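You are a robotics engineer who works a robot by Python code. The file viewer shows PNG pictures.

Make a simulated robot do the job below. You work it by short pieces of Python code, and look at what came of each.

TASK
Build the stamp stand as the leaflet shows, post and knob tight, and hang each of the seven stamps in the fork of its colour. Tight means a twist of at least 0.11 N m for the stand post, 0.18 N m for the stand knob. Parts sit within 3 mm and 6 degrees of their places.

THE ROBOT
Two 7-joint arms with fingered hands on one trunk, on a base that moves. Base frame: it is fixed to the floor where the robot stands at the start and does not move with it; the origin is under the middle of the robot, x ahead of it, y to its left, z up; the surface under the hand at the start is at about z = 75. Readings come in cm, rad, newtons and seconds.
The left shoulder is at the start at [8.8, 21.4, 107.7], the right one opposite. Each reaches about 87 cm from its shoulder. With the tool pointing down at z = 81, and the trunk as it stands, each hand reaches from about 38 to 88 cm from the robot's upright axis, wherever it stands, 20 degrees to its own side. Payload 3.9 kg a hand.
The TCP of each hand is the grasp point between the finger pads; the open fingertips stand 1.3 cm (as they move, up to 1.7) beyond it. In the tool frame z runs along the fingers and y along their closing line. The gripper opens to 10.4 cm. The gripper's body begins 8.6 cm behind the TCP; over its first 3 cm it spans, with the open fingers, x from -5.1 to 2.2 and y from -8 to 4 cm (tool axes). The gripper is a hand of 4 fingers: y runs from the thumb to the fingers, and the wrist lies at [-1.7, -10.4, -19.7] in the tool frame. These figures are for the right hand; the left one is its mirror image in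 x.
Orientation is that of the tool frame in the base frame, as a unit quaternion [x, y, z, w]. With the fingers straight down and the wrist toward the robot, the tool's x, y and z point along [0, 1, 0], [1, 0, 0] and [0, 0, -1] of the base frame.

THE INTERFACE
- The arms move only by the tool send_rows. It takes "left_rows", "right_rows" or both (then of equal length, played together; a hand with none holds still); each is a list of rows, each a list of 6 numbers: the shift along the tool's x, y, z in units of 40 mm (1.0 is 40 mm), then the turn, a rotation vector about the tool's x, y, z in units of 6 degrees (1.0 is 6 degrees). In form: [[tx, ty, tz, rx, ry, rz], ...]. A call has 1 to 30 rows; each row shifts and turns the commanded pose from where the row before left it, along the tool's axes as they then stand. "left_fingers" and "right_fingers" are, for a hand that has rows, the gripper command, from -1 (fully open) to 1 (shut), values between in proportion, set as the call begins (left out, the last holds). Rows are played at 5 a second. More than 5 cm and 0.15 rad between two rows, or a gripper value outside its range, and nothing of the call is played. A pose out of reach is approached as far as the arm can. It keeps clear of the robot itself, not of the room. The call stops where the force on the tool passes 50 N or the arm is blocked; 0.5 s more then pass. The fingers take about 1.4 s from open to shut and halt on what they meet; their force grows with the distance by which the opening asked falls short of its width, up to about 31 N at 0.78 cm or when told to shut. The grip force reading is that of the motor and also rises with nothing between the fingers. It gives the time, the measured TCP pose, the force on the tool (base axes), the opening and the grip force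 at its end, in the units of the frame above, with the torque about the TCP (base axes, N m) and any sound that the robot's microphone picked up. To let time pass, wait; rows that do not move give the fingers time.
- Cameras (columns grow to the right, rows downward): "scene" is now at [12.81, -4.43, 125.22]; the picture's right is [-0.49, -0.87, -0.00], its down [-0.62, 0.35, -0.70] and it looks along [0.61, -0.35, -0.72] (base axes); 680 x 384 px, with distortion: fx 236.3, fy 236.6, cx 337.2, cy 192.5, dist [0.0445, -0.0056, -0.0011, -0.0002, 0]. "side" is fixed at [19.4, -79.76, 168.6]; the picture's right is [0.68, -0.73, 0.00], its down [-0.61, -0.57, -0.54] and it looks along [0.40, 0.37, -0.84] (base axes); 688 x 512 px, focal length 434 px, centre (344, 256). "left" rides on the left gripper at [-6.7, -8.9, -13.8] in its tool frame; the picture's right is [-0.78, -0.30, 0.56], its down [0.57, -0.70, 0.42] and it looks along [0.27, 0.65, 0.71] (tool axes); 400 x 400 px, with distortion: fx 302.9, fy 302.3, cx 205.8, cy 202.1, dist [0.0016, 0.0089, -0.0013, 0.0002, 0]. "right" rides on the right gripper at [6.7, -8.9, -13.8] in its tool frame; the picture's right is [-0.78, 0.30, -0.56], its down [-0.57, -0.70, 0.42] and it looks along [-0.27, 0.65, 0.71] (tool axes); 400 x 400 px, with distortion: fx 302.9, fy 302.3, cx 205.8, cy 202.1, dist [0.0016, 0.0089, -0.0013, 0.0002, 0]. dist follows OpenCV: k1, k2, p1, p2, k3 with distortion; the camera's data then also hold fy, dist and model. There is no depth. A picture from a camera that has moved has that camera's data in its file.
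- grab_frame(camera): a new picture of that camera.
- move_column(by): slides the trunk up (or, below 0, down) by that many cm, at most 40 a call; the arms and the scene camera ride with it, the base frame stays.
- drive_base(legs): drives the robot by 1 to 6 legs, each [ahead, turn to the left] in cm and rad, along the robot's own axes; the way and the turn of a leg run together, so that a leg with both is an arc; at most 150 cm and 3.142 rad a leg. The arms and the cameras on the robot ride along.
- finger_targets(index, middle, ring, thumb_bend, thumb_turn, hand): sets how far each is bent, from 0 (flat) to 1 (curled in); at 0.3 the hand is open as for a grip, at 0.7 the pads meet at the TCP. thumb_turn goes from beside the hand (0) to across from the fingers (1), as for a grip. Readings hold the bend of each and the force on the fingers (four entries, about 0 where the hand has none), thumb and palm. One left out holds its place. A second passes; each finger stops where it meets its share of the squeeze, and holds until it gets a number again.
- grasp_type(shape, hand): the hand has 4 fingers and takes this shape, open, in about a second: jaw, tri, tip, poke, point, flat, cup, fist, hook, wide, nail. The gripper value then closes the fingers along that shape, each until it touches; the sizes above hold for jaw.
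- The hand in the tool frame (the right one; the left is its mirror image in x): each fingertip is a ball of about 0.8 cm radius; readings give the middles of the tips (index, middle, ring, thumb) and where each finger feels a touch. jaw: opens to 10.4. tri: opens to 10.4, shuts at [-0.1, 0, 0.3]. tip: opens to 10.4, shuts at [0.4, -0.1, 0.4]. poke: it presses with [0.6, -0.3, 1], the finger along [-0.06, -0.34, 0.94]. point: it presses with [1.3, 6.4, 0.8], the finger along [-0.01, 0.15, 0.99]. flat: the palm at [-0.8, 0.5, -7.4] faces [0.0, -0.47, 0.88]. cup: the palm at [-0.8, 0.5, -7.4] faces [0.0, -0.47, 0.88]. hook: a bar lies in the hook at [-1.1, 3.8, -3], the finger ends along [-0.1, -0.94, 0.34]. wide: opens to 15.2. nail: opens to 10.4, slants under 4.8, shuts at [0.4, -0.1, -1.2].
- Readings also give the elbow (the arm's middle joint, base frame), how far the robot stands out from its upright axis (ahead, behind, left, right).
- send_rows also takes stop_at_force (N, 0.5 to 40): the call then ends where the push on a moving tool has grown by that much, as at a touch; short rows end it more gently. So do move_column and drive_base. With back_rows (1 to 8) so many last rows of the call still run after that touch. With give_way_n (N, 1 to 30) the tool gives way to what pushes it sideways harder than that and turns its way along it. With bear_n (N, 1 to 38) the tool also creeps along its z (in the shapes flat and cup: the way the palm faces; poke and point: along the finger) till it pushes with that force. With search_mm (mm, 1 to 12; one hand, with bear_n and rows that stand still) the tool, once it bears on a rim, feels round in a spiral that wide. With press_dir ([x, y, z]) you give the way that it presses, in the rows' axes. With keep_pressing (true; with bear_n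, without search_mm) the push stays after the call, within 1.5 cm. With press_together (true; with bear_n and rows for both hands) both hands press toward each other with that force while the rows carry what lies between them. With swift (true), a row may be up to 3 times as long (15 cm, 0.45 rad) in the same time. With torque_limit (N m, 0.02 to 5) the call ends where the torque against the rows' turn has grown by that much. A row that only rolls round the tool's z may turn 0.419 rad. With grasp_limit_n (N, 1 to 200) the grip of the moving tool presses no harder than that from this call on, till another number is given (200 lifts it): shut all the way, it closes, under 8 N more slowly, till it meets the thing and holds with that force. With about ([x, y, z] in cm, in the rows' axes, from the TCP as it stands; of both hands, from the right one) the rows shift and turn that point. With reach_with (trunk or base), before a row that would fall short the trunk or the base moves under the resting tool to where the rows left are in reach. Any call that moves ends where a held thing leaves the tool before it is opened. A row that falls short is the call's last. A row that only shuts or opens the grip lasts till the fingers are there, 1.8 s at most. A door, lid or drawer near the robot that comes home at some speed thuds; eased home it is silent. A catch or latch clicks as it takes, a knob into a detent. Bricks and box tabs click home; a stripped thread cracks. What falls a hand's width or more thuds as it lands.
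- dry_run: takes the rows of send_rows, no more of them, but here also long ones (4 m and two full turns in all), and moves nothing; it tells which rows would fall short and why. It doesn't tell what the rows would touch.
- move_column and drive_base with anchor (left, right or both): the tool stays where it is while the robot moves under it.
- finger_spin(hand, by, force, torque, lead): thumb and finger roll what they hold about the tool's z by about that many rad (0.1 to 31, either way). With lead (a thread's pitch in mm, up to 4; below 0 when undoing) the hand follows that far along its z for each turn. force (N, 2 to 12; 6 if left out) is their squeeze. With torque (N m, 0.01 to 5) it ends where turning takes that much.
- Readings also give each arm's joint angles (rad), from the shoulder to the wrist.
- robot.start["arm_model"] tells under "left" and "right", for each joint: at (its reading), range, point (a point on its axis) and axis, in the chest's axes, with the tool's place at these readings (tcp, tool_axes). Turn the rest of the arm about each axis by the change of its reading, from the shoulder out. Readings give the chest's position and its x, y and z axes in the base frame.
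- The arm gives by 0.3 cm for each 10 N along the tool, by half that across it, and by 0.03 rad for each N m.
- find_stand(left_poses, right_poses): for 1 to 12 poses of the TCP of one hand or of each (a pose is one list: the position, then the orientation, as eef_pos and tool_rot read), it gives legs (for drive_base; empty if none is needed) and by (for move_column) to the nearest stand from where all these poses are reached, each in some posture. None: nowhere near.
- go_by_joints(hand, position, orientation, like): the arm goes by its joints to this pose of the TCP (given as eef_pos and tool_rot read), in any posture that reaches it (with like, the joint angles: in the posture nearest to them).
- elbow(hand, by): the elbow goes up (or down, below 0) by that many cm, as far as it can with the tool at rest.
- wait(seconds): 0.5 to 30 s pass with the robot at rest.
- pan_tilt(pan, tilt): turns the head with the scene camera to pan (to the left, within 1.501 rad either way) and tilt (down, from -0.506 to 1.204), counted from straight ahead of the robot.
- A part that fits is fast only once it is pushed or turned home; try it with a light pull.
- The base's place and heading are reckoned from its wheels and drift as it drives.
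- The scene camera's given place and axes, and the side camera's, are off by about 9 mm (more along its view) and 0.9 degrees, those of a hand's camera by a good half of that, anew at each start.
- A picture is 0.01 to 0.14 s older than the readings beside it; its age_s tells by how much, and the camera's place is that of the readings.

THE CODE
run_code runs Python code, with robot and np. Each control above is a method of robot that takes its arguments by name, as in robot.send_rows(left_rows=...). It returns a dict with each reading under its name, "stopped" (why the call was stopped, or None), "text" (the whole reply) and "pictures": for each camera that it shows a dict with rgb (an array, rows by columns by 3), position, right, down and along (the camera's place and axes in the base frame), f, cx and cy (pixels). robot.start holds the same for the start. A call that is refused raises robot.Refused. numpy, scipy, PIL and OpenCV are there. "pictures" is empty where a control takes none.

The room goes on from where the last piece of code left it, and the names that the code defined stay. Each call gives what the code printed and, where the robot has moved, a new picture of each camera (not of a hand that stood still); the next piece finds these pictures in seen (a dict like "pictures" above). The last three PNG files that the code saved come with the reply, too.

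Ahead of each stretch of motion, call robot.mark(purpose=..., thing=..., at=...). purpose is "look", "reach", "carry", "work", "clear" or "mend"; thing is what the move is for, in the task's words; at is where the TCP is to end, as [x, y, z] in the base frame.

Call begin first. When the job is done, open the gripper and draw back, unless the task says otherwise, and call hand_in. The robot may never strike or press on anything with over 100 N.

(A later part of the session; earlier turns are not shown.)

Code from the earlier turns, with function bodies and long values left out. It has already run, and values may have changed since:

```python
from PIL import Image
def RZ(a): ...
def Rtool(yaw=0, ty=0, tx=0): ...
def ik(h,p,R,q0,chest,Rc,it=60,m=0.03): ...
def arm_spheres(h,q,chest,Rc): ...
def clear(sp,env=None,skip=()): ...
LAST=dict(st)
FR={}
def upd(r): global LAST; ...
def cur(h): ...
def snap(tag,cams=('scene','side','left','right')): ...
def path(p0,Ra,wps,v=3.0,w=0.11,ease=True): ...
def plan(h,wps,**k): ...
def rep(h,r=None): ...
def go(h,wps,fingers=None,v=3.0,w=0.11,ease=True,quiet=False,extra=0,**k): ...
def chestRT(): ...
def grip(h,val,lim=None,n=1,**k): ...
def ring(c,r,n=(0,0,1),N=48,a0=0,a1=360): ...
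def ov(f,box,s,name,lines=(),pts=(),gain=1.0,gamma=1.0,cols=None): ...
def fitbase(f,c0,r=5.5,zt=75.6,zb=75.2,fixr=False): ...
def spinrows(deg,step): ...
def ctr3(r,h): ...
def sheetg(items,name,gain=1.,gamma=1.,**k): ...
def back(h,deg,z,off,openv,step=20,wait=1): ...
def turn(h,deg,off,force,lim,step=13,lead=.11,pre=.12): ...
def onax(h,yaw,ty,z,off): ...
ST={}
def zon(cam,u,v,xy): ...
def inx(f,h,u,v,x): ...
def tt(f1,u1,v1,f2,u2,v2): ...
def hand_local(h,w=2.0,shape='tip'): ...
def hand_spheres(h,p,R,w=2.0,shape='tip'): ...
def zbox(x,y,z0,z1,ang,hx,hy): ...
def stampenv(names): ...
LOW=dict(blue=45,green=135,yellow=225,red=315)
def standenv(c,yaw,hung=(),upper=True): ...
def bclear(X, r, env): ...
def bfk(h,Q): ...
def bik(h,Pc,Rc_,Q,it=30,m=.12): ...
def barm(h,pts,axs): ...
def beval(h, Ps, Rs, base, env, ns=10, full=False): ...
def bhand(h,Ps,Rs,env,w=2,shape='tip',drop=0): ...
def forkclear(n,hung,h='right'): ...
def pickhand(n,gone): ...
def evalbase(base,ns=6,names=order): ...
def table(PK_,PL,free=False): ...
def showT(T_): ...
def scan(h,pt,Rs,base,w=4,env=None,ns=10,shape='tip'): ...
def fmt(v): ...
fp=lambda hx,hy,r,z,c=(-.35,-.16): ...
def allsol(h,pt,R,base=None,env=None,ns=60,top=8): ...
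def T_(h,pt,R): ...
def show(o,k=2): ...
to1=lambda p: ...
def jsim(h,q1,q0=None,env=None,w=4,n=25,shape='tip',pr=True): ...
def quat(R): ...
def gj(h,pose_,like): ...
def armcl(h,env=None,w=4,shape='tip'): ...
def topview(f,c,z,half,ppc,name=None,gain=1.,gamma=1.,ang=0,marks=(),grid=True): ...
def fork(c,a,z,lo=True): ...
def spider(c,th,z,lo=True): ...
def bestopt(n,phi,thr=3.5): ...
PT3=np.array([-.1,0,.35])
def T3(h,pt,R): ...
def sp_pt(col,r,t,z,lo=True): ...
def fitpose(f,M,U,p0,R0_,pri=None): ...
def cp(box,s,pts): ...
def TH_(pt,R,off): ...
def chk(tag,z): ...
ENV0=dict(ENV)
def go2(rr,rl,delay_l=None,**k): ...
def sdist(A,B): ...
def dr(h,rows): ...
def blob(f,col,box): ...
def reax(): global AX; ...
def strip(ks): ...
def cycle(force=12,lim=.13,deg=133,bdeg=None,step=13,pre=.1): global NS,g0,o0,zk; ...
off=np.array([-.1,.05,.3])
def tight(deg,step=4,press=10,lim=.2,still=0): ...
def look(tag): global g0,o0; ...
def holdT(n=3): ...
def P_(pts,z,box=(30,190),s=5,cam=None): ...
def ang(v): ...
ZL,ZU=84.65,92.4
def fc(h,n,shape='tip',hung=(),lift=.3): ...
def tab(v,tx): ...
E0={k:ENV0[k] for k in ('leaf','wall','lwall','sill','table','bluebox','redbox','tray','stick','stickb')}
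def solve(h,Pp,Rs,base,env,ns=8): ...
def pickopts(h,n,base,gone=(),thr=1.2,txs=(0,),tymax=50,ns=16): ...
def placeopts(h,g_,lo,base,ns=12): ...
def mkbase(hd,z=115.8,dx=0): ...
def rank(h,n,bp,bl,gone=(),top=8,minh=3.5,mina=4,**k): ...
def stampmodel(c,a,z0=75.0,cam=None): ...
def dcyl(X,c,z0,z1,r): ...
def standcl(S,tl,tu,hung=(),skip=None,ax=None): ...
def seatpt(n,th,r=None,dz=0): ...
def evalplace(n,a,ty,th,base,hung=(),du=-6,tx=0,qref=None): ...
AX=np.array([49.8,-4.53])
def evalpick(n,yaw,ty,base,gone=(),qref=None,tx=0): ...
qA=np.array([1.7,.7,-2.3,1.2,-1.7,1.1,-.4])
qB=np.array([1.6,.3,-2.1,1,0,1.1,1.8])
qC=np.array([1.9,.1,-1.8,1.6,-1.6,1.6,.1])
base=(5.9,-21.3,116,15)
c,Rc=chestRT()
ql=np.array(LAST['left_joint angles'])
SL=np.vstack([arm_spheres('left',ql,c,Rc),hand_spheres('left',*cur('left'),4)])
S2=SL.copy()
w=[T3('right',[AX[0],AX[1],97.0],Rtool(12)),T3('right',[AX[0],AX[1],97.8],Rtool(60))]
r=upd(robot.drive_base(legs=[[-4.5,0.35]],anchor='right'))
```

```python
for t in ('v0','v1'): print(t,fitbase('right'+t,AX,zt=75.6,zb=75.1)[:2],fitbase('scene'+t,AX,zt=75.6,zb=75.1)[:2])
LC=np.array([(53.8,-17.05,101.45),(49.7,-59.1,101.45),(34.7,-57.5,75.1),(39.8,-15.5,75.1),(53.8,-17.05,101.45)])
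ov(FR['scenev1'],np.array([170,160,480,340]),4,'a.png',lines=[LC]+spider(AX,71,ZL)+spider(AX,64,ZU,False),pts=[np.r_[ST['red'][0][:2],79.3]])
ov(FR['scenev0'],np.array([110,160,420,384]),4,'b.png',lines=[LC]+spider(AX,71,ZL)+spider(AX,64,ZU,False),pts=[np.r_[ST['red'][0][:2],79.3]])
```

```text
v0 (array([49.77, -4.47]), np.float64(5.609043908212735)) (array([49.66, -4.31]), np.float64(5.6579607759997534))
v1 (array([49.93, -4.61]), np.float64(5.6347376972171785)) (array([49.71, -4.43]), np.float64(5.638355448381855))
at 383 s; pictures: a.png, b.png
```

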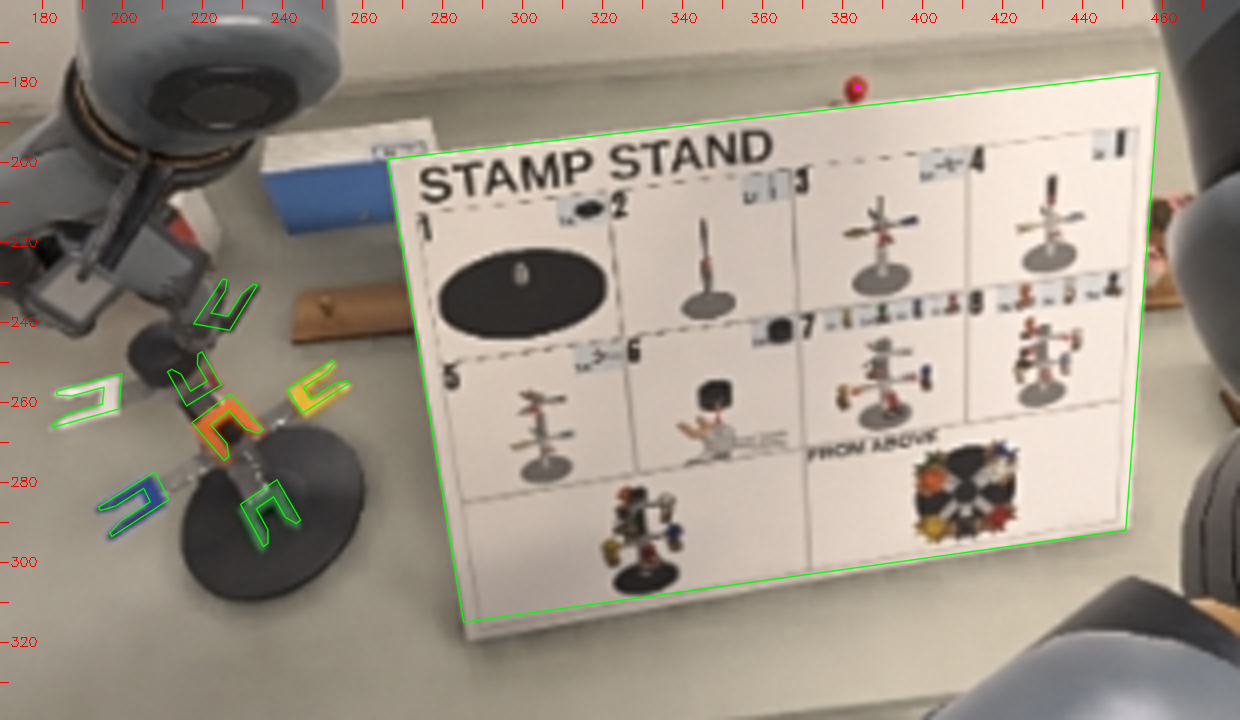

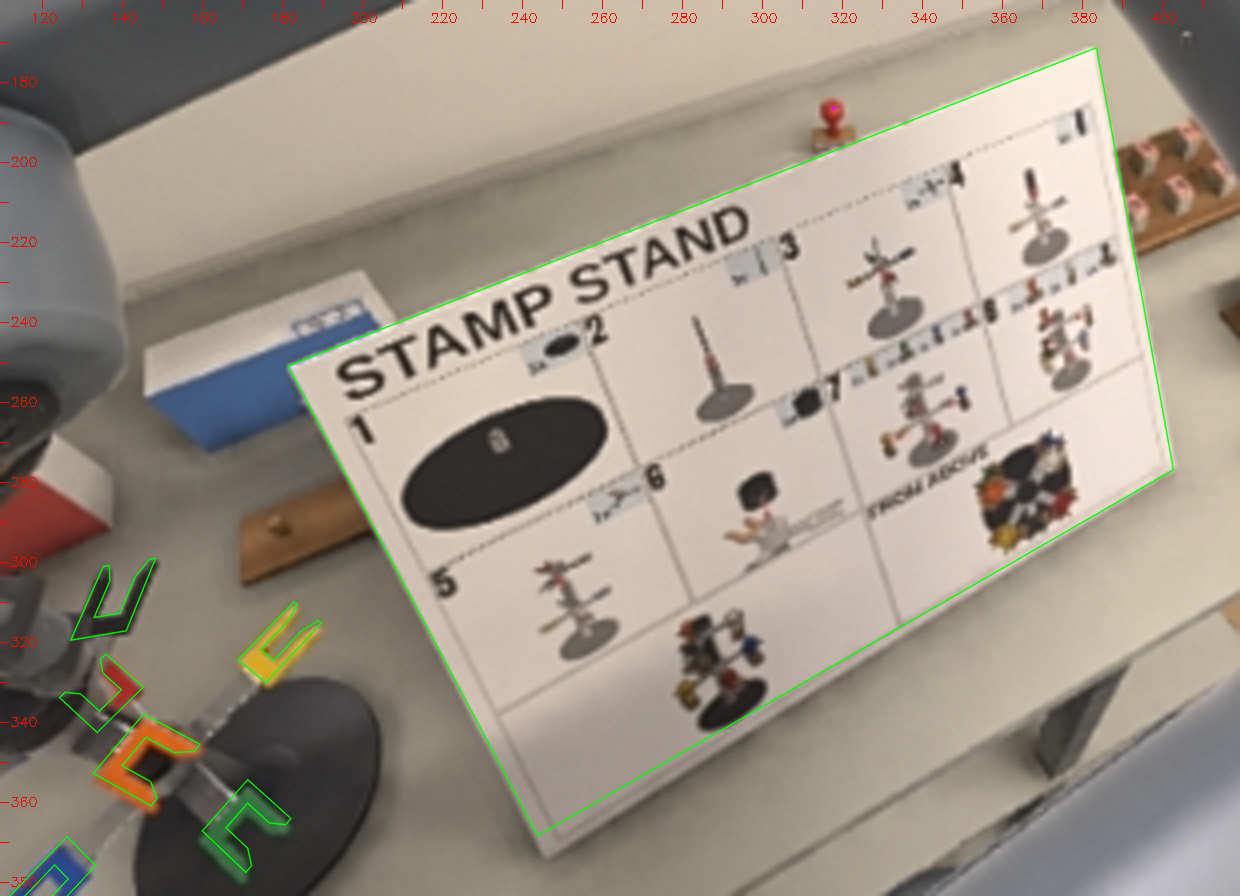

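```python
BASE=(6.04,-21.16,116.05,14.95)
AX=np.array([49.87,-4.57])
print(dr('right',spinrows(272,13)))
r=go('right',[TH_([AX[0],AX[1],94.5],Rtool(60),off)],v=.9,quiet=True)
r=grip('right',1,26,n=6); print(ctr3(LAST,'right'))
robot.mark(purpose='work',thing='stand (turn its yellow fork to the hand)',at=[49.9,-3.9,95.5])
r=upd(robot.send_rows(right_rows=[[0,0,-.2/4,0,0,0]]*4+[[0.]*6]*2)); rep('right')
snap('w0',('scene','right'))
ov(FR['scenew0'],np.array([170,200,290,330]),7,'a.png',lines=[ring(np.r_[49.71,-4.43,75.6],5.64)])
```

```text
every row is in reach
right t 387.4 pos [49.7  -4.52 94.68] z [0.001, 0.002, -1.0] yaw 60.2 F [-0.8, -0.4, -0.2] T [0.03, -0.01, 0.04] w 1.84 gf 26.1 stop None
   tips [[0.76, 1.83, 0.45], [-1.06, 1.63, 0.42], [-3.07, -0.51, -6.52], [-0.12, -1.9, 0.21]] ff [11.6, 12.3, 0.0, 0.0, 24.0, 0.0] q [1.676, 0.96, -1.576, 1.944, -1.803, 0.761, -2.436] chest [6.04, -21.2, 116.05]
[-0.01  0.04  0.37]
right t 388.7 pos [49.96 -4.54 95.22] z [-0.001, 0.002, -1.0] yaw 60.1 F [-0.2, -0.2, -12.4] T [0.04, -0.01, 0.0] w 1.78 gf 26.3 stop None
   tips [[0.76, 1.83, 0.45], [-1.06, 1.63, 0.42], [-3.07, -0.51, -6.52], [0.01, -1.94, 0.27]] ff [10.9, 11.7, 0.1, 0.0, 21.3, 0.0] q [1.679, 0.967, -1.573, 1.944, -1.791, 0.768, -2.443] chest [6.09, -21.06, 116.07]
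at 389 s; pictures: scene, right, side, a.png
```

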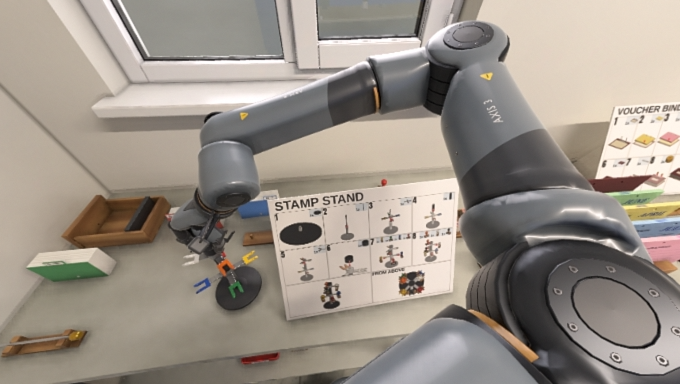

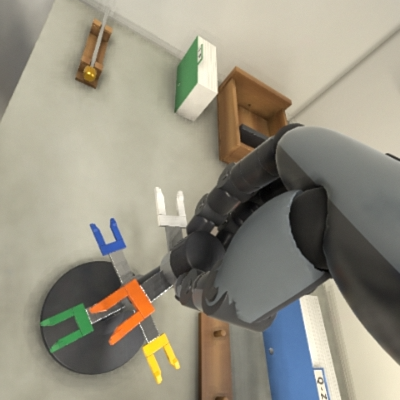

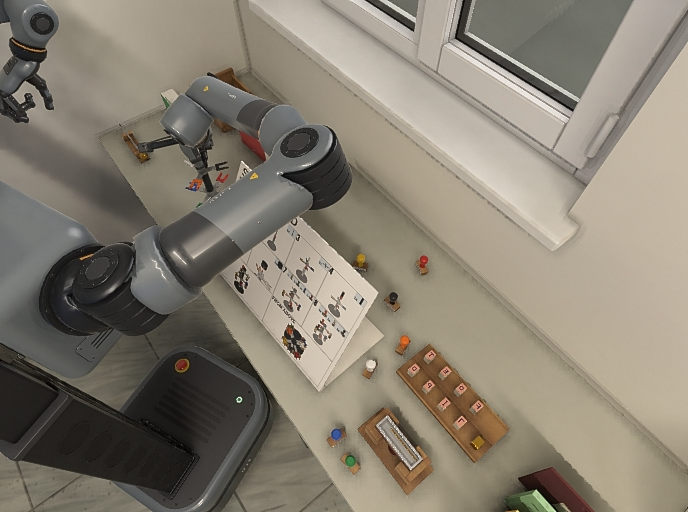

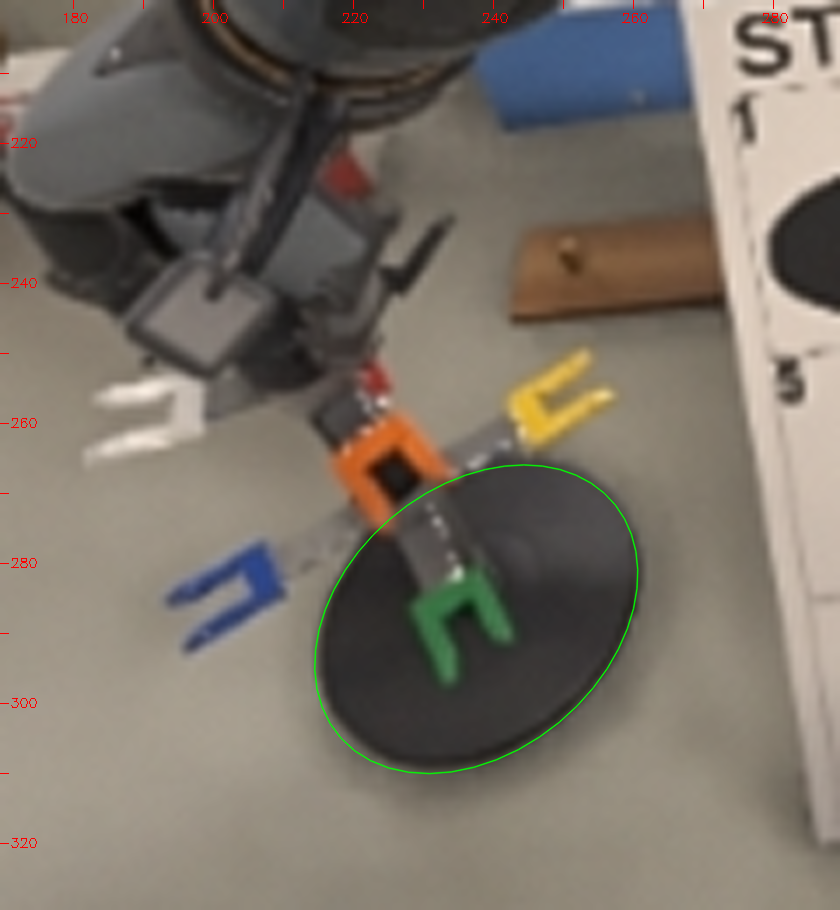

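```python
p,R=cur('right')
sh=R.T@np.array([0,.55,.12])
rows=[[float(x) for x in np.r_[sh/8,0,0,0]]]*2+spinrows(270,10.5); print(len(rows))
r=upd(robot.send_rows(right_rows=rows,about=[-.05,.04,.3],torque_limit=.16)); rep('right')
snap('w1',('scene','right'))
ov(FR['scenew1'],np.array([170,200,290,330]),7,'a.png',lines=[ring(np.r_[49.71,-3.9,75.6],5.64)]+spider([49.8,-3.9],161,ZL)+spider([49.8,-3.9],154,ZU,False))
ov(FR['rightw1'],np.array([30,190,240,400]),5,'b.png',gamma=.8,lines=spider([49.9,-4.0],161,ZL+.3)+spider([49.9,-4.0],154,ZU+.3,False))
```

```text
29
right t 396.0 pos [50.08 -4.07 95.54] z [-0.002, -0.001, -1.0] yaw 150.1 F [0.1, 0.0, -13.0] T [0.04, 0.0, -0.02] w 1.74 gf 26.3 stop None
   tips [[0.76, 1.83, 0.45], [-1.06, 1.63, 0.42], [-3.07, -0.51, -6.52], [0.01, -1.94, 0.27]] ff [11.3, 11.8, 0.1, 0.0, 21.6, 0.0] q [1.74, 0.688, -1.84, 1.391, -0.489, 1.173, 1.401] chest [6.03, -21.1, 115.95]
at 396 s; pictures: scene, right, side, a.png, b.png
```

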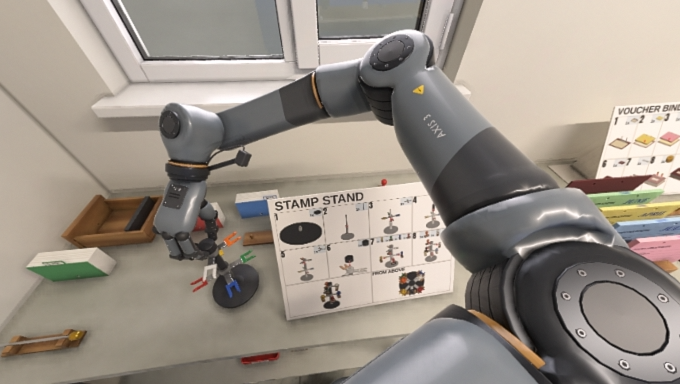

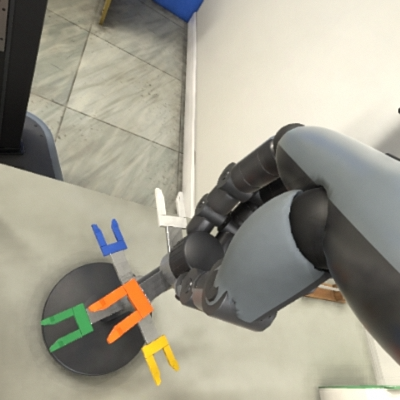

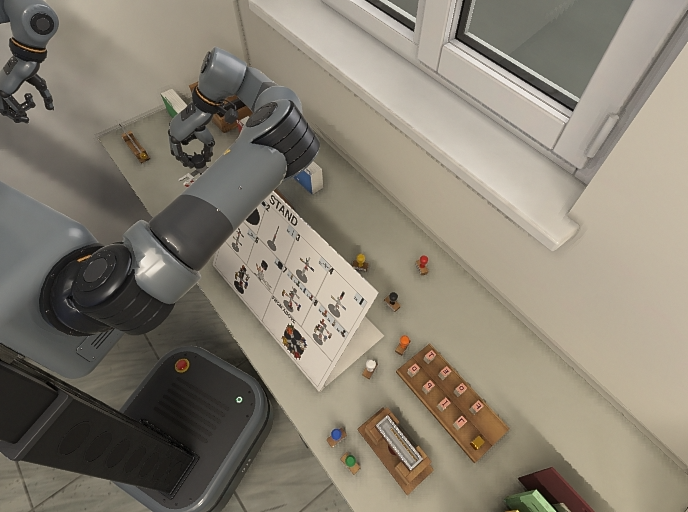

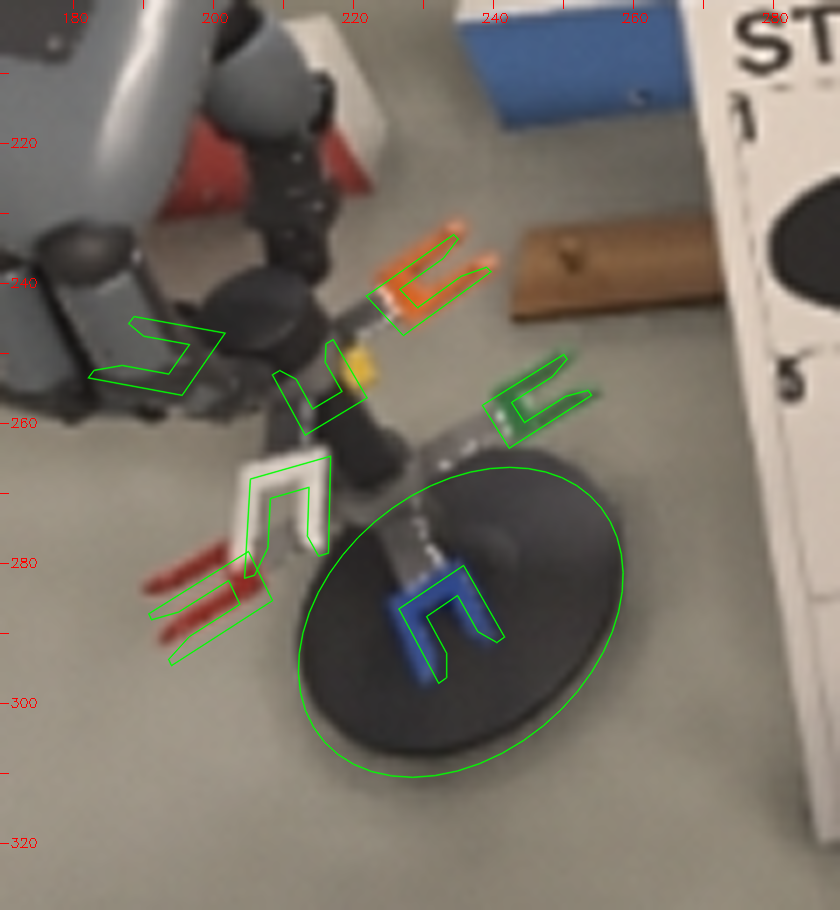

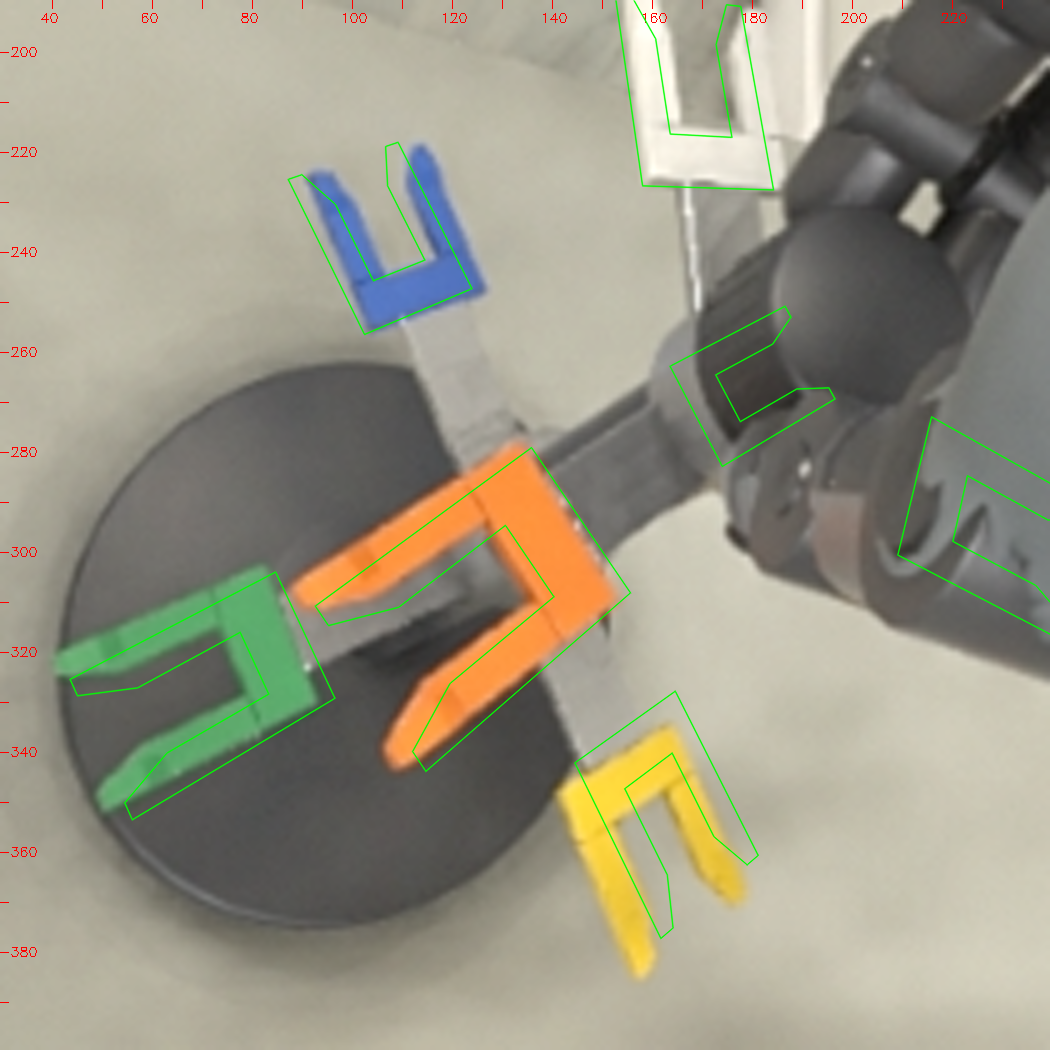

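```python
rows=[[0,0,.15/4,0,0,-.2]]*2+[[0,0,.16/4,0,0,0]]*4+[[0.]*6]
r=upd(robot.send_rows(right_rows=[[float(x) for x in a] for a in rows])); rep('right')
if r['right_ft_force'][2]>-5:
    robot.mark(purpose='clear',thing='stand knob',at=[52,-6,101])
    r=grip('right',0.2,200,n=3)
snap('w2',('scene','right'))
print(fitbase('rightw2',AX+[0,.5],zt=75.6,zb=75.1)[:2],fitbase('scenew2',AX+[0,.5],zt=75.6,zb=75.1)[:2])
ov(FR['rightw2'],np.array([30,170,240,400]),5,'b.png',gamma=.8,lines=spider([50,-4.0],161,ZL)+spider([50,-4.0],154,ZU,False))
```

```text
right t 397.5 pos [50.08 -4.05 95.08] z [-0.004, -0.0, -1.0] yaw 152.3 F [1.1, -0.1, -6.7] T [0.03, 0.01, -0.02] w 1.73 gf 26.1 stop None
   tips [[0.76, 1.83, 0.45], [-1.06, 1.63, 0.42], [-3.07, -0.51, -6.52], [0.01, -1.94, 0.27]] ff [11.4, 11.5, 0.0, 0.0, 22.6, 0.0] q [1.726, 0.665, -1.841, 1.363, -0.492, 1.197, 1.367] chest [6.0, -21.14, 115.96]
(array([50.05, -4.12]), np.float64(5.623562512347291)) (array([50.05, -4.12]), np.float64(5.6256990796831605))
at 398 s; pictures: scene, right, side, b.png
```

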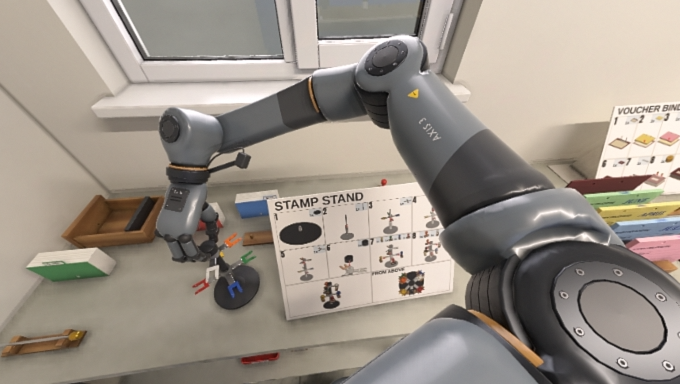

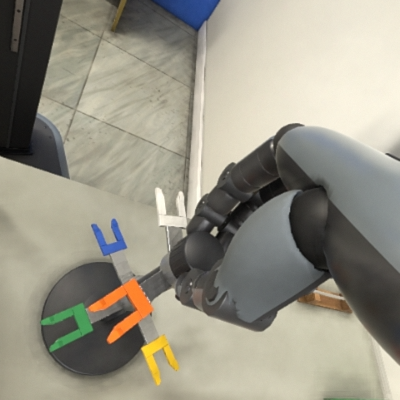

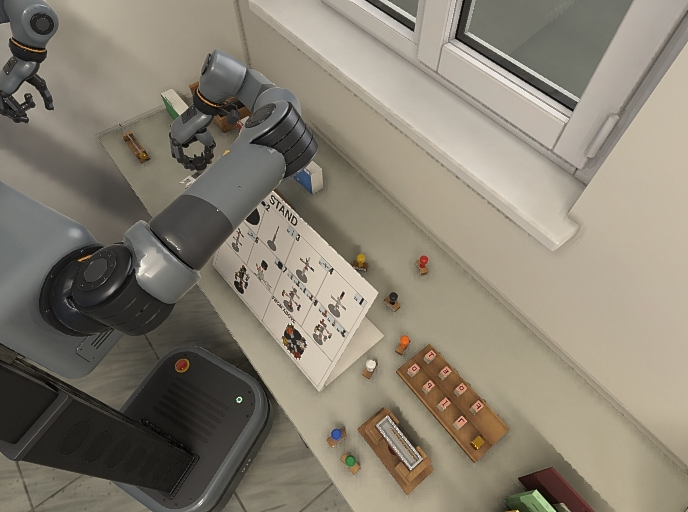

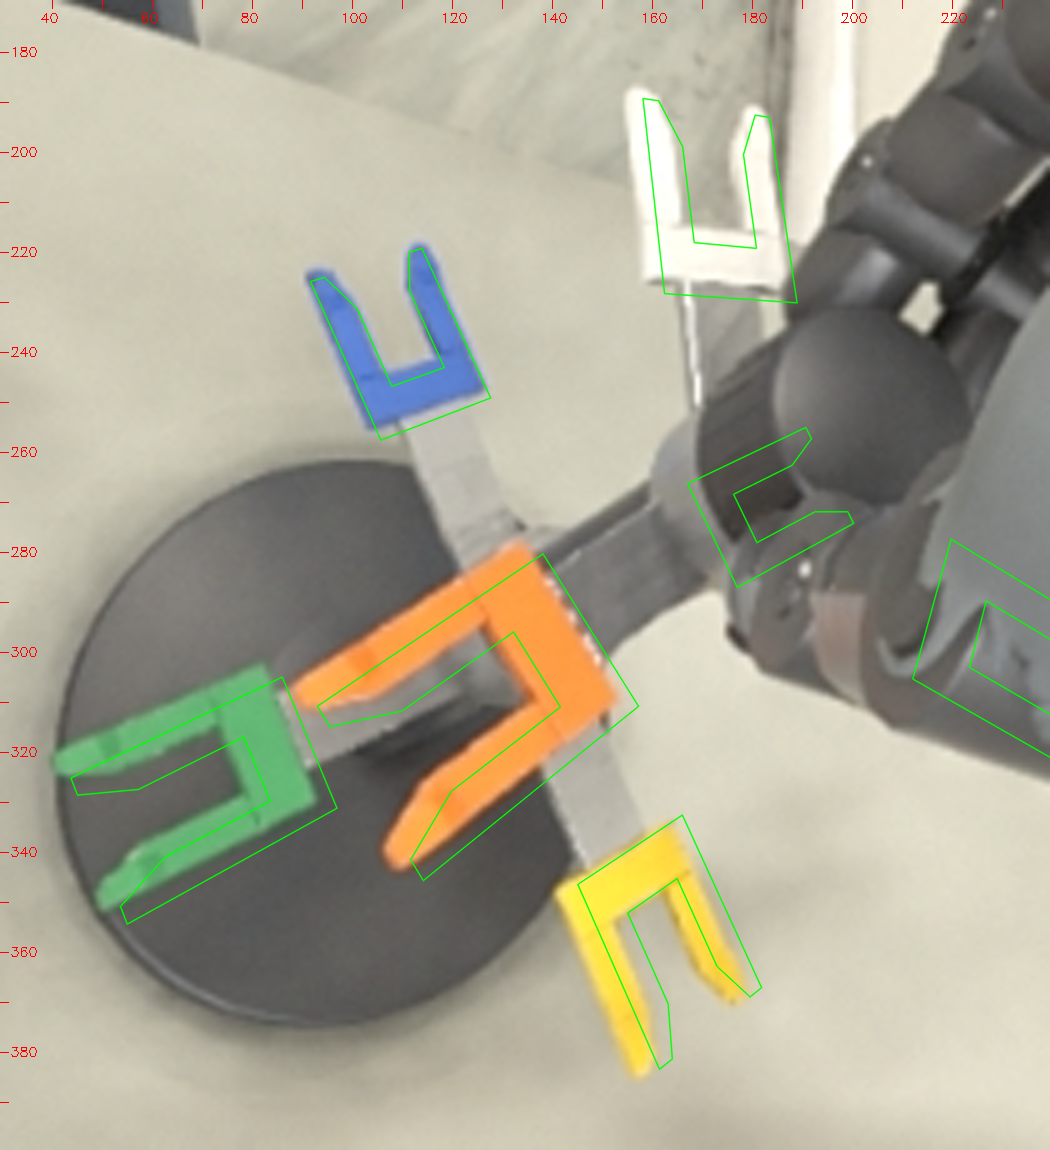

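```python
robot.mark(purpose='clear',thing='stand knob',at=[52,-6,101])
r=grip('right',0.25,200,n=3)
snap('w3',('scene','right'))
print(fitbase('rightw3',AX+[0,.5],zt=75.6,zb=75.1)[:2],fitbase('scenew3',AX+[0,.5],zt=75.6,zb=75.1)[:2])
AX=np.array([50.03,-4.1]); THL=160.; THU=153.; HUNG=[]; GONE=[]
def sim(wps,wopen=3.5,skipfork=None,held=None,q=None,start=None,pr=True,every=2,target=None,**k):
    p,R=start or cur('right'); q=np.array(LAST['right_joint angles']) if q is None else q; c,Rc=chestRT(); out=[]
    env={**E0,**stampenv([m for m in ST if m not in GONE and m!=target])}; env['rack']=ENV0['rack']
    for a,b in path(p,R,wps,**k):
        q,e=ik('right',a,b,q,c,Rc); A=arm_spheres('right',q,c,Rc); H=hand_spheres('right',a,b,wopen,'tri')
        cs=min(standcl(H,THL,THU,HUNG,skipfork),standcl(A,THL,THU,HUNG)); ch=clear(H,env); ca=clear(A,env)
        if held is not None:
            Sx=np.c_[held[:,:3]@b.T+a,held[:,3]]; co=min(clear(Sx,env,skip=('table',)),standcl(Sx,THL,THU,HUNG,skipfork))
        else: co=(99,'')
        out.append((a,b,q,e,ca,ch,cs,co))
    if pr:
        for x in [out[i] for i in list(range(0,len(out)-1,every))+[-1]]: print(x[0].round(1),x[2].round(2),'e%.1f'%x[3],'arm %.1f %s'%x[4],'hand %.1f %s'%x[5],'st %.1f %s'%x[6],('obj %.1f %s'%x[7]) if held is not None else '')
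    print(len(out),'rows; max err %.2f minq2 %.2f'%(max(x[3] for x in out),min(x[2][1] for x in out)),'arm %.1f %s'%min(x[4] for x in out),'hand %.1f %s'%min(x[5] for x in out),'stand %.1f %s'%min(x[6] for x in out),'obj %.1f %s'%min(x[7] for x in out))
    return out
p,R=cur('right'); Y=ST['yellow'][0]
w=[(p+[0,0,3.2],R),T3('right',[57,-6,99],Rtool(135,5)),T3('right',[64,-16,96],Rtool(112,10)),T3('right',[64,-30,89],Rtool(95,14)),T3('right',[63.4,-39.5,83.5],Rtool(89,20)),T3('right',[Y[0]+.3,Y[1]+.3,82.0],Rtool(88.5,22))]
o=sim(w+[T3('right',[Y[0],Y[1],78.95],Rtool(88.5,22))],target='yellow')
```

```text
right t 400.1 pos [49.87 -4.11 95.06] z [-0.003, -0.002, -1.0] yaw 152.3 F [0.4, 0.3, 0.1] T [-0.03, -0.03, 0.01] w 3.94 gf 0.0 stop None
   tips [[0.88, 2.73, 0.46], [-1.13, 2.71, 0.28], [-2.97, -0.77, -5.48], [-0.03, -2.93, 0.3]] ff [0.1, 0.0, 0.0, 0.0, 0.0, 0.1] q [1.726, 0.665, -1.84, 1.365, -0.494, 1.199, 1.368] chest [6.01, -21.21, 115.83]
(array([50.22, -4.2 ]), np.float64(5.595079128845416)) (array([50.05, -4.13]), np.float64(5.6180843917404))
[49.9 -4.1 96.3] [ 1.75  0.68 -1.83  1.37 -0.49  1.21  1.38] e0.2 arm 11.2 leaf hand 7.9 leaf st 0.4 knob 
[51.1 -4.4 98.8] [ 1.78  0.7  -1.83  1.36 -0.46  1.23  1.46] e0.2 arm 12.8 leaf hand 9.2 leaf st 2.4 knob 
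[56.8 -6.  99.4] [ 1.77  0.7  -1.87  1.19 -0.4   1.28  1.54] e0.2 arm 11.1 sill hand 9.0 leaf st 4.0 knob 
[61.  -9.6 98.5] [ 1.72  0.77 -1.91  1.14 -0.38  1.28  1.58] e0.2 arm 7.1 sill hand 9.2 leaf st 6.7 forange 
[ 63.8 -14.9  96.8] [ 1.68  0.89 -1.94  1.16 -0.37  1.23  1.64] e0.2 arm 4.0 sill hand 7.1 sill st 9.0 forange 
[ 64.  -19.9  94.7] [ 1.64  1.03 -1.97  1.27 -0.38  1.17  1.66] e0.2 arm 3.2 sill hand 5.4 sill st 11.1 forange 
[ 64.  -25.1  92. ] [ 1.58  1.16 -1.99  1.34 -0.38  1.11  1.65] e0.2 arm 3.3 sill hand 4.0 sill st 14.6 forange 
[ 64.  -30.3  89.2] [ 1.51  1.25 -2.02  1.36 -0.36  1.08  1.62] e0.2 arm 3.4 sill hand 3.3 sill st 18.8 forange 
[ 63.7 -35.2  86.3] [ 1.43  1.29 -2.04  1.3  -0.32  1.13  1.56] e0.2 arm 2.5 sill hand 2.4 sill st 22.7 fgreen 
[ 63.5 -40.3  83.5] [ 1.34  1.29 -2.06  1.19 -0.27  1.2   1.48] e0.2 arm 2.2 sill hand 2.1 sill st 27.0 fgreen 
[ 63.8 -42.9  80.4] [ 1.25  1.23 -2.07  1.06 -0.21  1.25  1.42] e0.2 arm 3.5 sill hand 3.4 sill st 29.4 fgreen 
[ 63.6 -42.9  79.3] [ 1.23  1.21 -2.07  1.04 -0.2   1.24  1.4 ] e0.2 arm 4.0 leaf hand 2.7 table st 29.4 fgreen 
22 rows; max err 0.21 minq2 0.68 arm 2.1 sill hand 2.0 sill stand 0.4 knob obj 99.0
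at 400 s; pictures: scene, right, side
```

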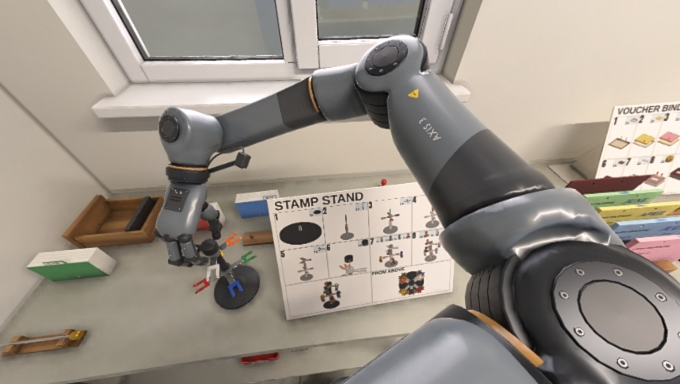

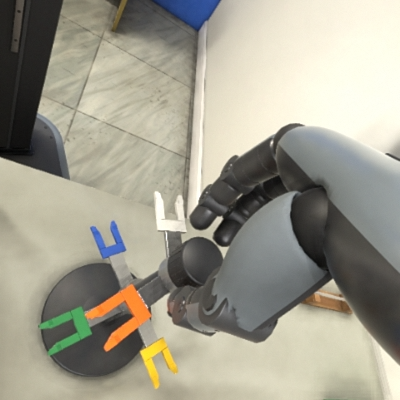

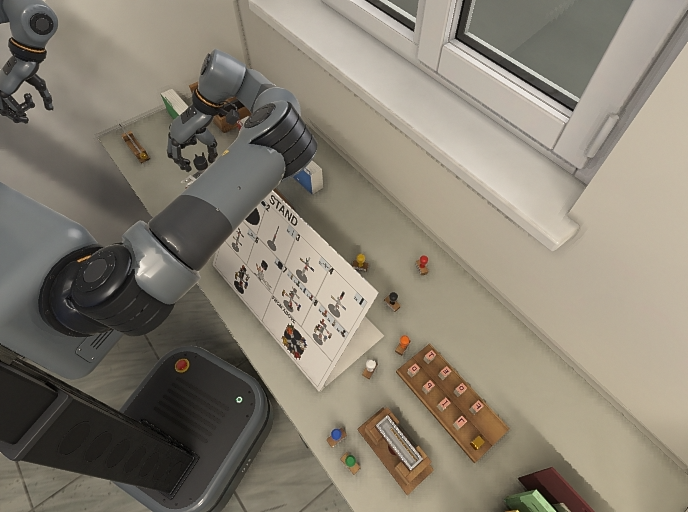

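```python
_chestRT=chestRT
def chestRT():
    c,Rc=_chestRT(); U,_,Vt=np.linalg.svd(Rc); return c,U@Vt
w=[(p+[0,0,3.2],R),T3('right',[56.5,-6,99],Rtool(135,3)),T3('right',[62.5,-16,96],Rtool(110,5)),T3('right',[63,-30,89],Rtool(94,9)),T3('right',[63,-39.5,83.5],Rtool(89,14)),T3('right',[Y[0]+.1,Y[1]+.1,81.8],Rtool(88.5,20))]
o=sim(w+[T3('right',[Y[0],Y[1],78.95],Rtool(88.5,22))],target='yellow',pr=False)
print([(round(x[4][0],1),x[4][1],round(x[5][0],1),x[5][1]) for x in o[8::2]])
t=dr('right',plan('right',w,v=2.6)); print(t)
if t.startswith('every') and min(min(x[4][0],x[5][0]) for x in o)>2.5:
    robot.mark(purpose='reach',thing='yellow stamp',at=[63.6,-42.9,79.3])
    r=go('right',w,v=2.6,fingers=.35); armcl('right',shape='tri')
    snap('y0',('right','side'))
    ov(FR['righty0'],np.array([100,190,260,350]),6,'a.png',lines=stampmodel(Y,ST['yellow'][1]))
```

```text
21 rows; max err 0.02 minq2 0.68 arm 2.6 sill hand 2.4 sill stand 0.4 knob obj 99.0 
[(np.float64(6.5), 'sill', np.float64(6.6), 'leaf'), (np.float64(5.8), 'sill', np.float64(6.7), 'leaf'), (np.float64(6.0), 'sill', np.float64(6.5), 'sill'), (np.float64(5.7), 'sill', np.float64(5.6), 'sill'), (np.float64(4.6), 'sill', np.float64(4.4), 'sill'), (np.float64(2.6), 'sill', np.float64(2.4), 'sill'), (np.float64(4.0), 'leaf', np.float64(2.7), 'table')]
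every row is in reach
at 400 s; pictures: scene, side
```

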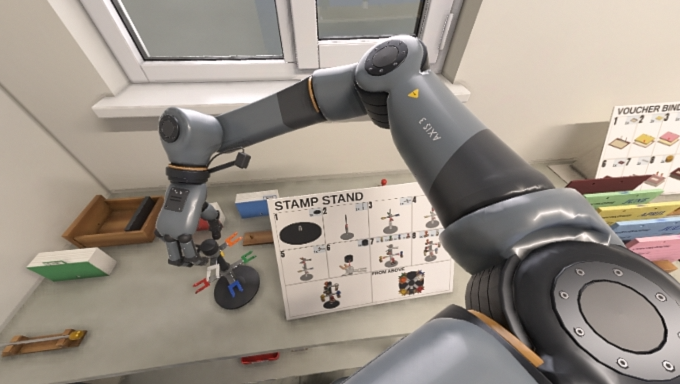

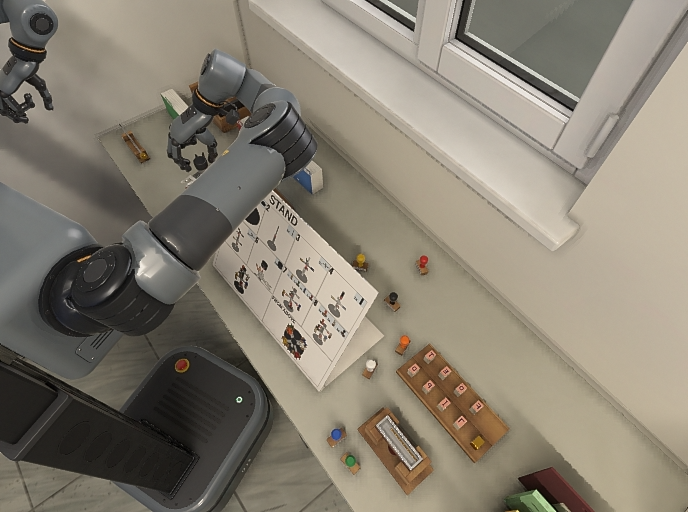

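```python
def boxlines(b):
    c,Rb,hs=b; S=np.array([[i,j,k] for i in(-1,1) for j in(-1,1) for k in(-1,1)])*hs@Rb.T+c
    return [np.linspace(S[i],S[j],12) for i in range(8) for j in range(i) if bin(i^j).count('1')==1]
snap('w4',('side',))
ov(FR['scenew3'],np.array([80,60,500,240]),3,'b.png',lines=boxlines(ENV0['sill']))
ov(FR['sidew4'],np.array([300,20,620,340]),3,'c.png',lines=boxlines(ENV0['sill']))
w[-1]=T3('right',[Y[0],Y[1]+.1,81.7],Rtool(88.5,17))
o=sim(w+[T3('right',[Y[0],Y[1],78.95],Rtool(88.5,22))],target='yellow',pr=False)
```

```text
21 rows; max err 0.02 minq2 0.68 arm 3.3 sill hand 2.7 table stand 0.4 knob obj 99.0
at 400 s; pictures: b.png, c.png
```

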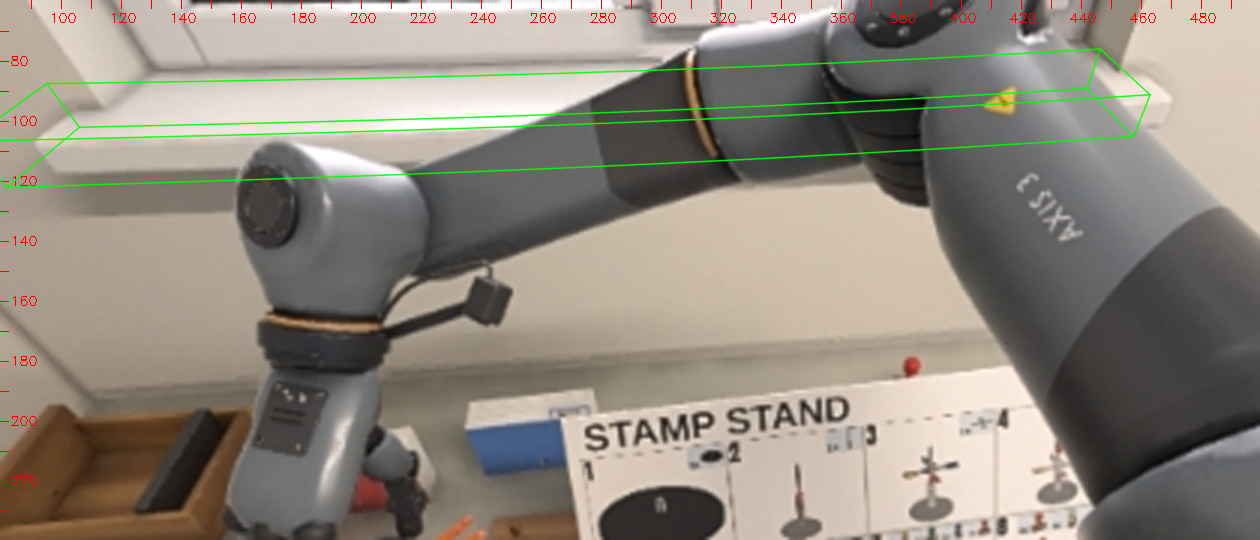

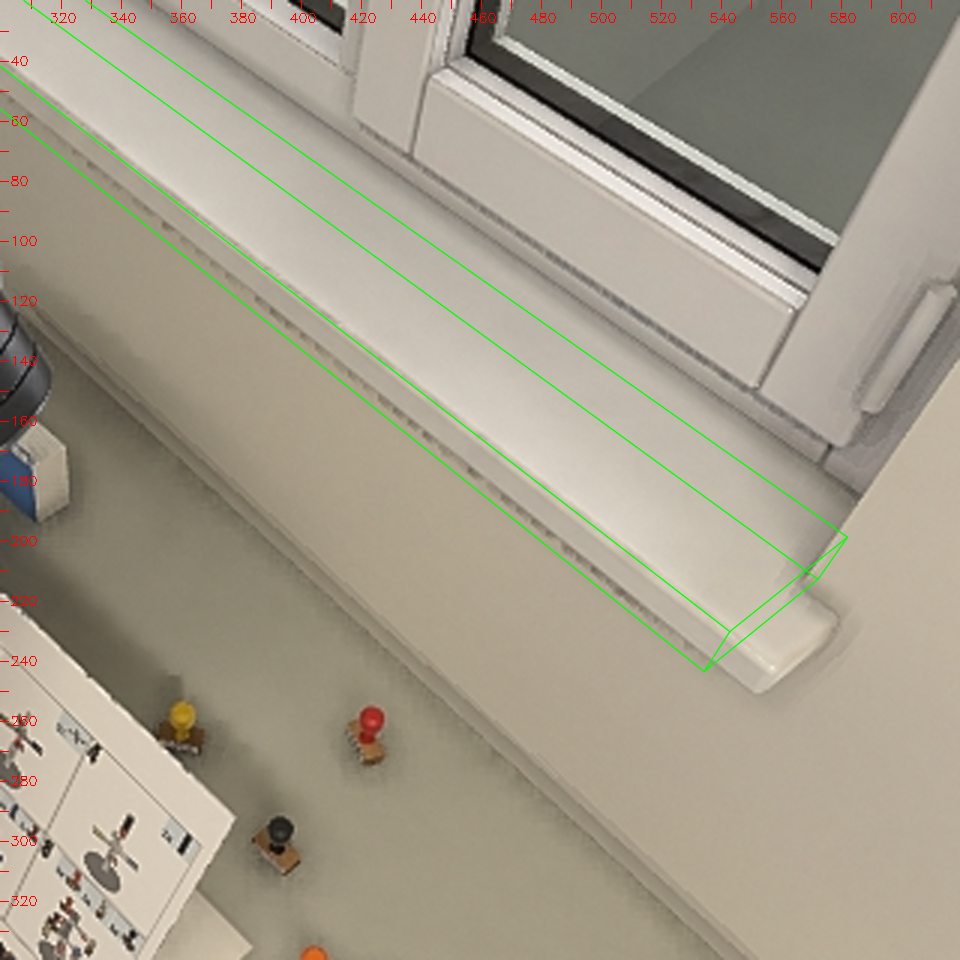

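```python
print(w)
print(cur('right'))
```

```text
[(array([49.87, -4.11, 98.26]), array([[-0.47, -0.89, -0.  ],
       [-0.89,  0.47, -0.  ],
       [ 0.  ,  0.  , -1.  ]])), (array([56.44, -6.06, 99.35]), array([[-0.71, -0.71, -0.04],
       [-0.71,  0.71, -0.04],
       [ 0.05,  0.  , -1.  ]])), (array([ 62.44, -16.02,  96.36]), array([[-0.94, -0.34, -0.08],
       [-0.34,  0.94, -0.03],
       [ 0.09,  0.  , -1.  ]])), (array([ 62.96, -30.  ,  89.36]), array([[-0.99, -0.07, -0.16],
       [-0.07,  1.  , -0.01],
       [ 0.16,  0.  , -0.99]])), (array([ 62.99, -39.5 ,  83.86]), array([[-0.97,  0.02, -0.24],
       [ 0.02,  1.  ,  0.  ],
       [ 0.24,  0.  , -0.97]])), (array([ 63.59, -42.81,  82.06]), array([[-0.96,  0.03, -0.29],
       [ 0.03,  1.  ,  0.01],
       [ 0.29,  0.  , -0.96]]))]
(array([49.87, -4.11, 95.06]), array([[-0.47, -0.89, -0.  ],
       [-0.89,  0.47, -0.  ],
       [ 0.  ,  0.  , -1.  ]]))
at 400 s; pictures: none, as the robot has not moved
```

```python
o=sim(w,wopen=3.5,target='yellow',v=2.6)
snap('c0',('scene','side','right'))
Image.fromarray(FR['scenec0']['rgb']).resize((1360,768),Image.LANCZOS).save('a.png')
Image.fromarray(FR['sidec0']['rgb']).resize((1376,1024),Image.LANCZOS).save('b.png')
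Image.fromarray(FR['rightc0']['rgb']).resize((800,800),Image.LANCZOS).save('c.png')
print(PT3,off)
```

```text
[49.9 -4.1 96.1] [ 1.74  0.68 -1.83  1.37 -0.49  1.21  1.38] e0.0 arm 11.0 leaf hand 7.7 leaf st 0.3 knob 
[50.7 -4.3 98.7] [ 1.78  0.71 -1.83  1.37 -0.46  1.22  1.45] e0.0 arm 12.6 leaf hand 9.3 leaf st 2.3 knob 
[56.2 -5.9 99.4] [ 1.77  0.74 -1.86  1.26 -0.42  1.23  1.53] e0.0 arm 11.9 sill hand 8.7 leaf st 3.6 knob 
[59.6 -9.2 98.7] [ 1.74  0.83 -1.89  1.27 -0.41  1.18  1.6 ] e0.0 arm 9.1 sill hand 8.0 leaf st 6.0 forange 
[ 62.  -13.9  97.1] [ 1.71  0.97 -1.92  1.33 -0.42  1.1   1.65] e0.0 arm 6.9 sill hand 7.4 leaf st 7.4 forange 
[ 62.6 -18.4  95.4] [ 1.68  1.1  -1.95  1.42 -0.43  1.03  1.69] e0.0 arm 6.1 sill hand 6.2 leaf st 9.4 forange 
[ 62.8 -22.9  93.2] [ 1.63  1.2  -1.98  1.47 -0.44  1.    1.68] e0.0 arm 5.8 sill hand 7.0 leaf st 12.4 forange 
[ 62.9 -27.5  90.7] [ 1.57  1.29 -2.01  1.5  -0.43  0.97  1.65] e0.0 arm 6.0 sill hand 6.4 sill st 15.8 forange 
[ 63.  -31.9  88.3] [ 1.51  1.36 -2.02  1.49 -0.41  0.97  1.6 ] e0.0 arm 5.8 sill hand 5.7 sill st 19.7 forange 
[ 63.  -36.2  85.8] [ 1.43  1.38 -2.04  1.42 -0.36  1.01  1.52] e0.0 arm 4.8 sill hand 4.7 sill st 23.2 fgreen 
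[ 63.1 -40.6  83.3] [ 1.35  1.38 -2.05  1.32 -0.3   1.07  1.44] e0.0 arm 4.0 sill hand 3.8 sill st 26.9 fgreen 
[ 63.6 -42.8  82.1] [ 1.3   1.34 -2.06  1.21 -0.26  1.15  1.4 ] e0.0 arm 3.3 sill hand 3.1 sill st 29.2 fgreen 
23 rows; max err 0.01 minq2 0.68 arm 3.3 sill hand 3.1 sill stand 0.3 knob obj 99.0 
[-0.1   0.    0.35] [-0.1   0.05  0.3 ]
at 400 s; pictures: a.png, b.png, c.png
```

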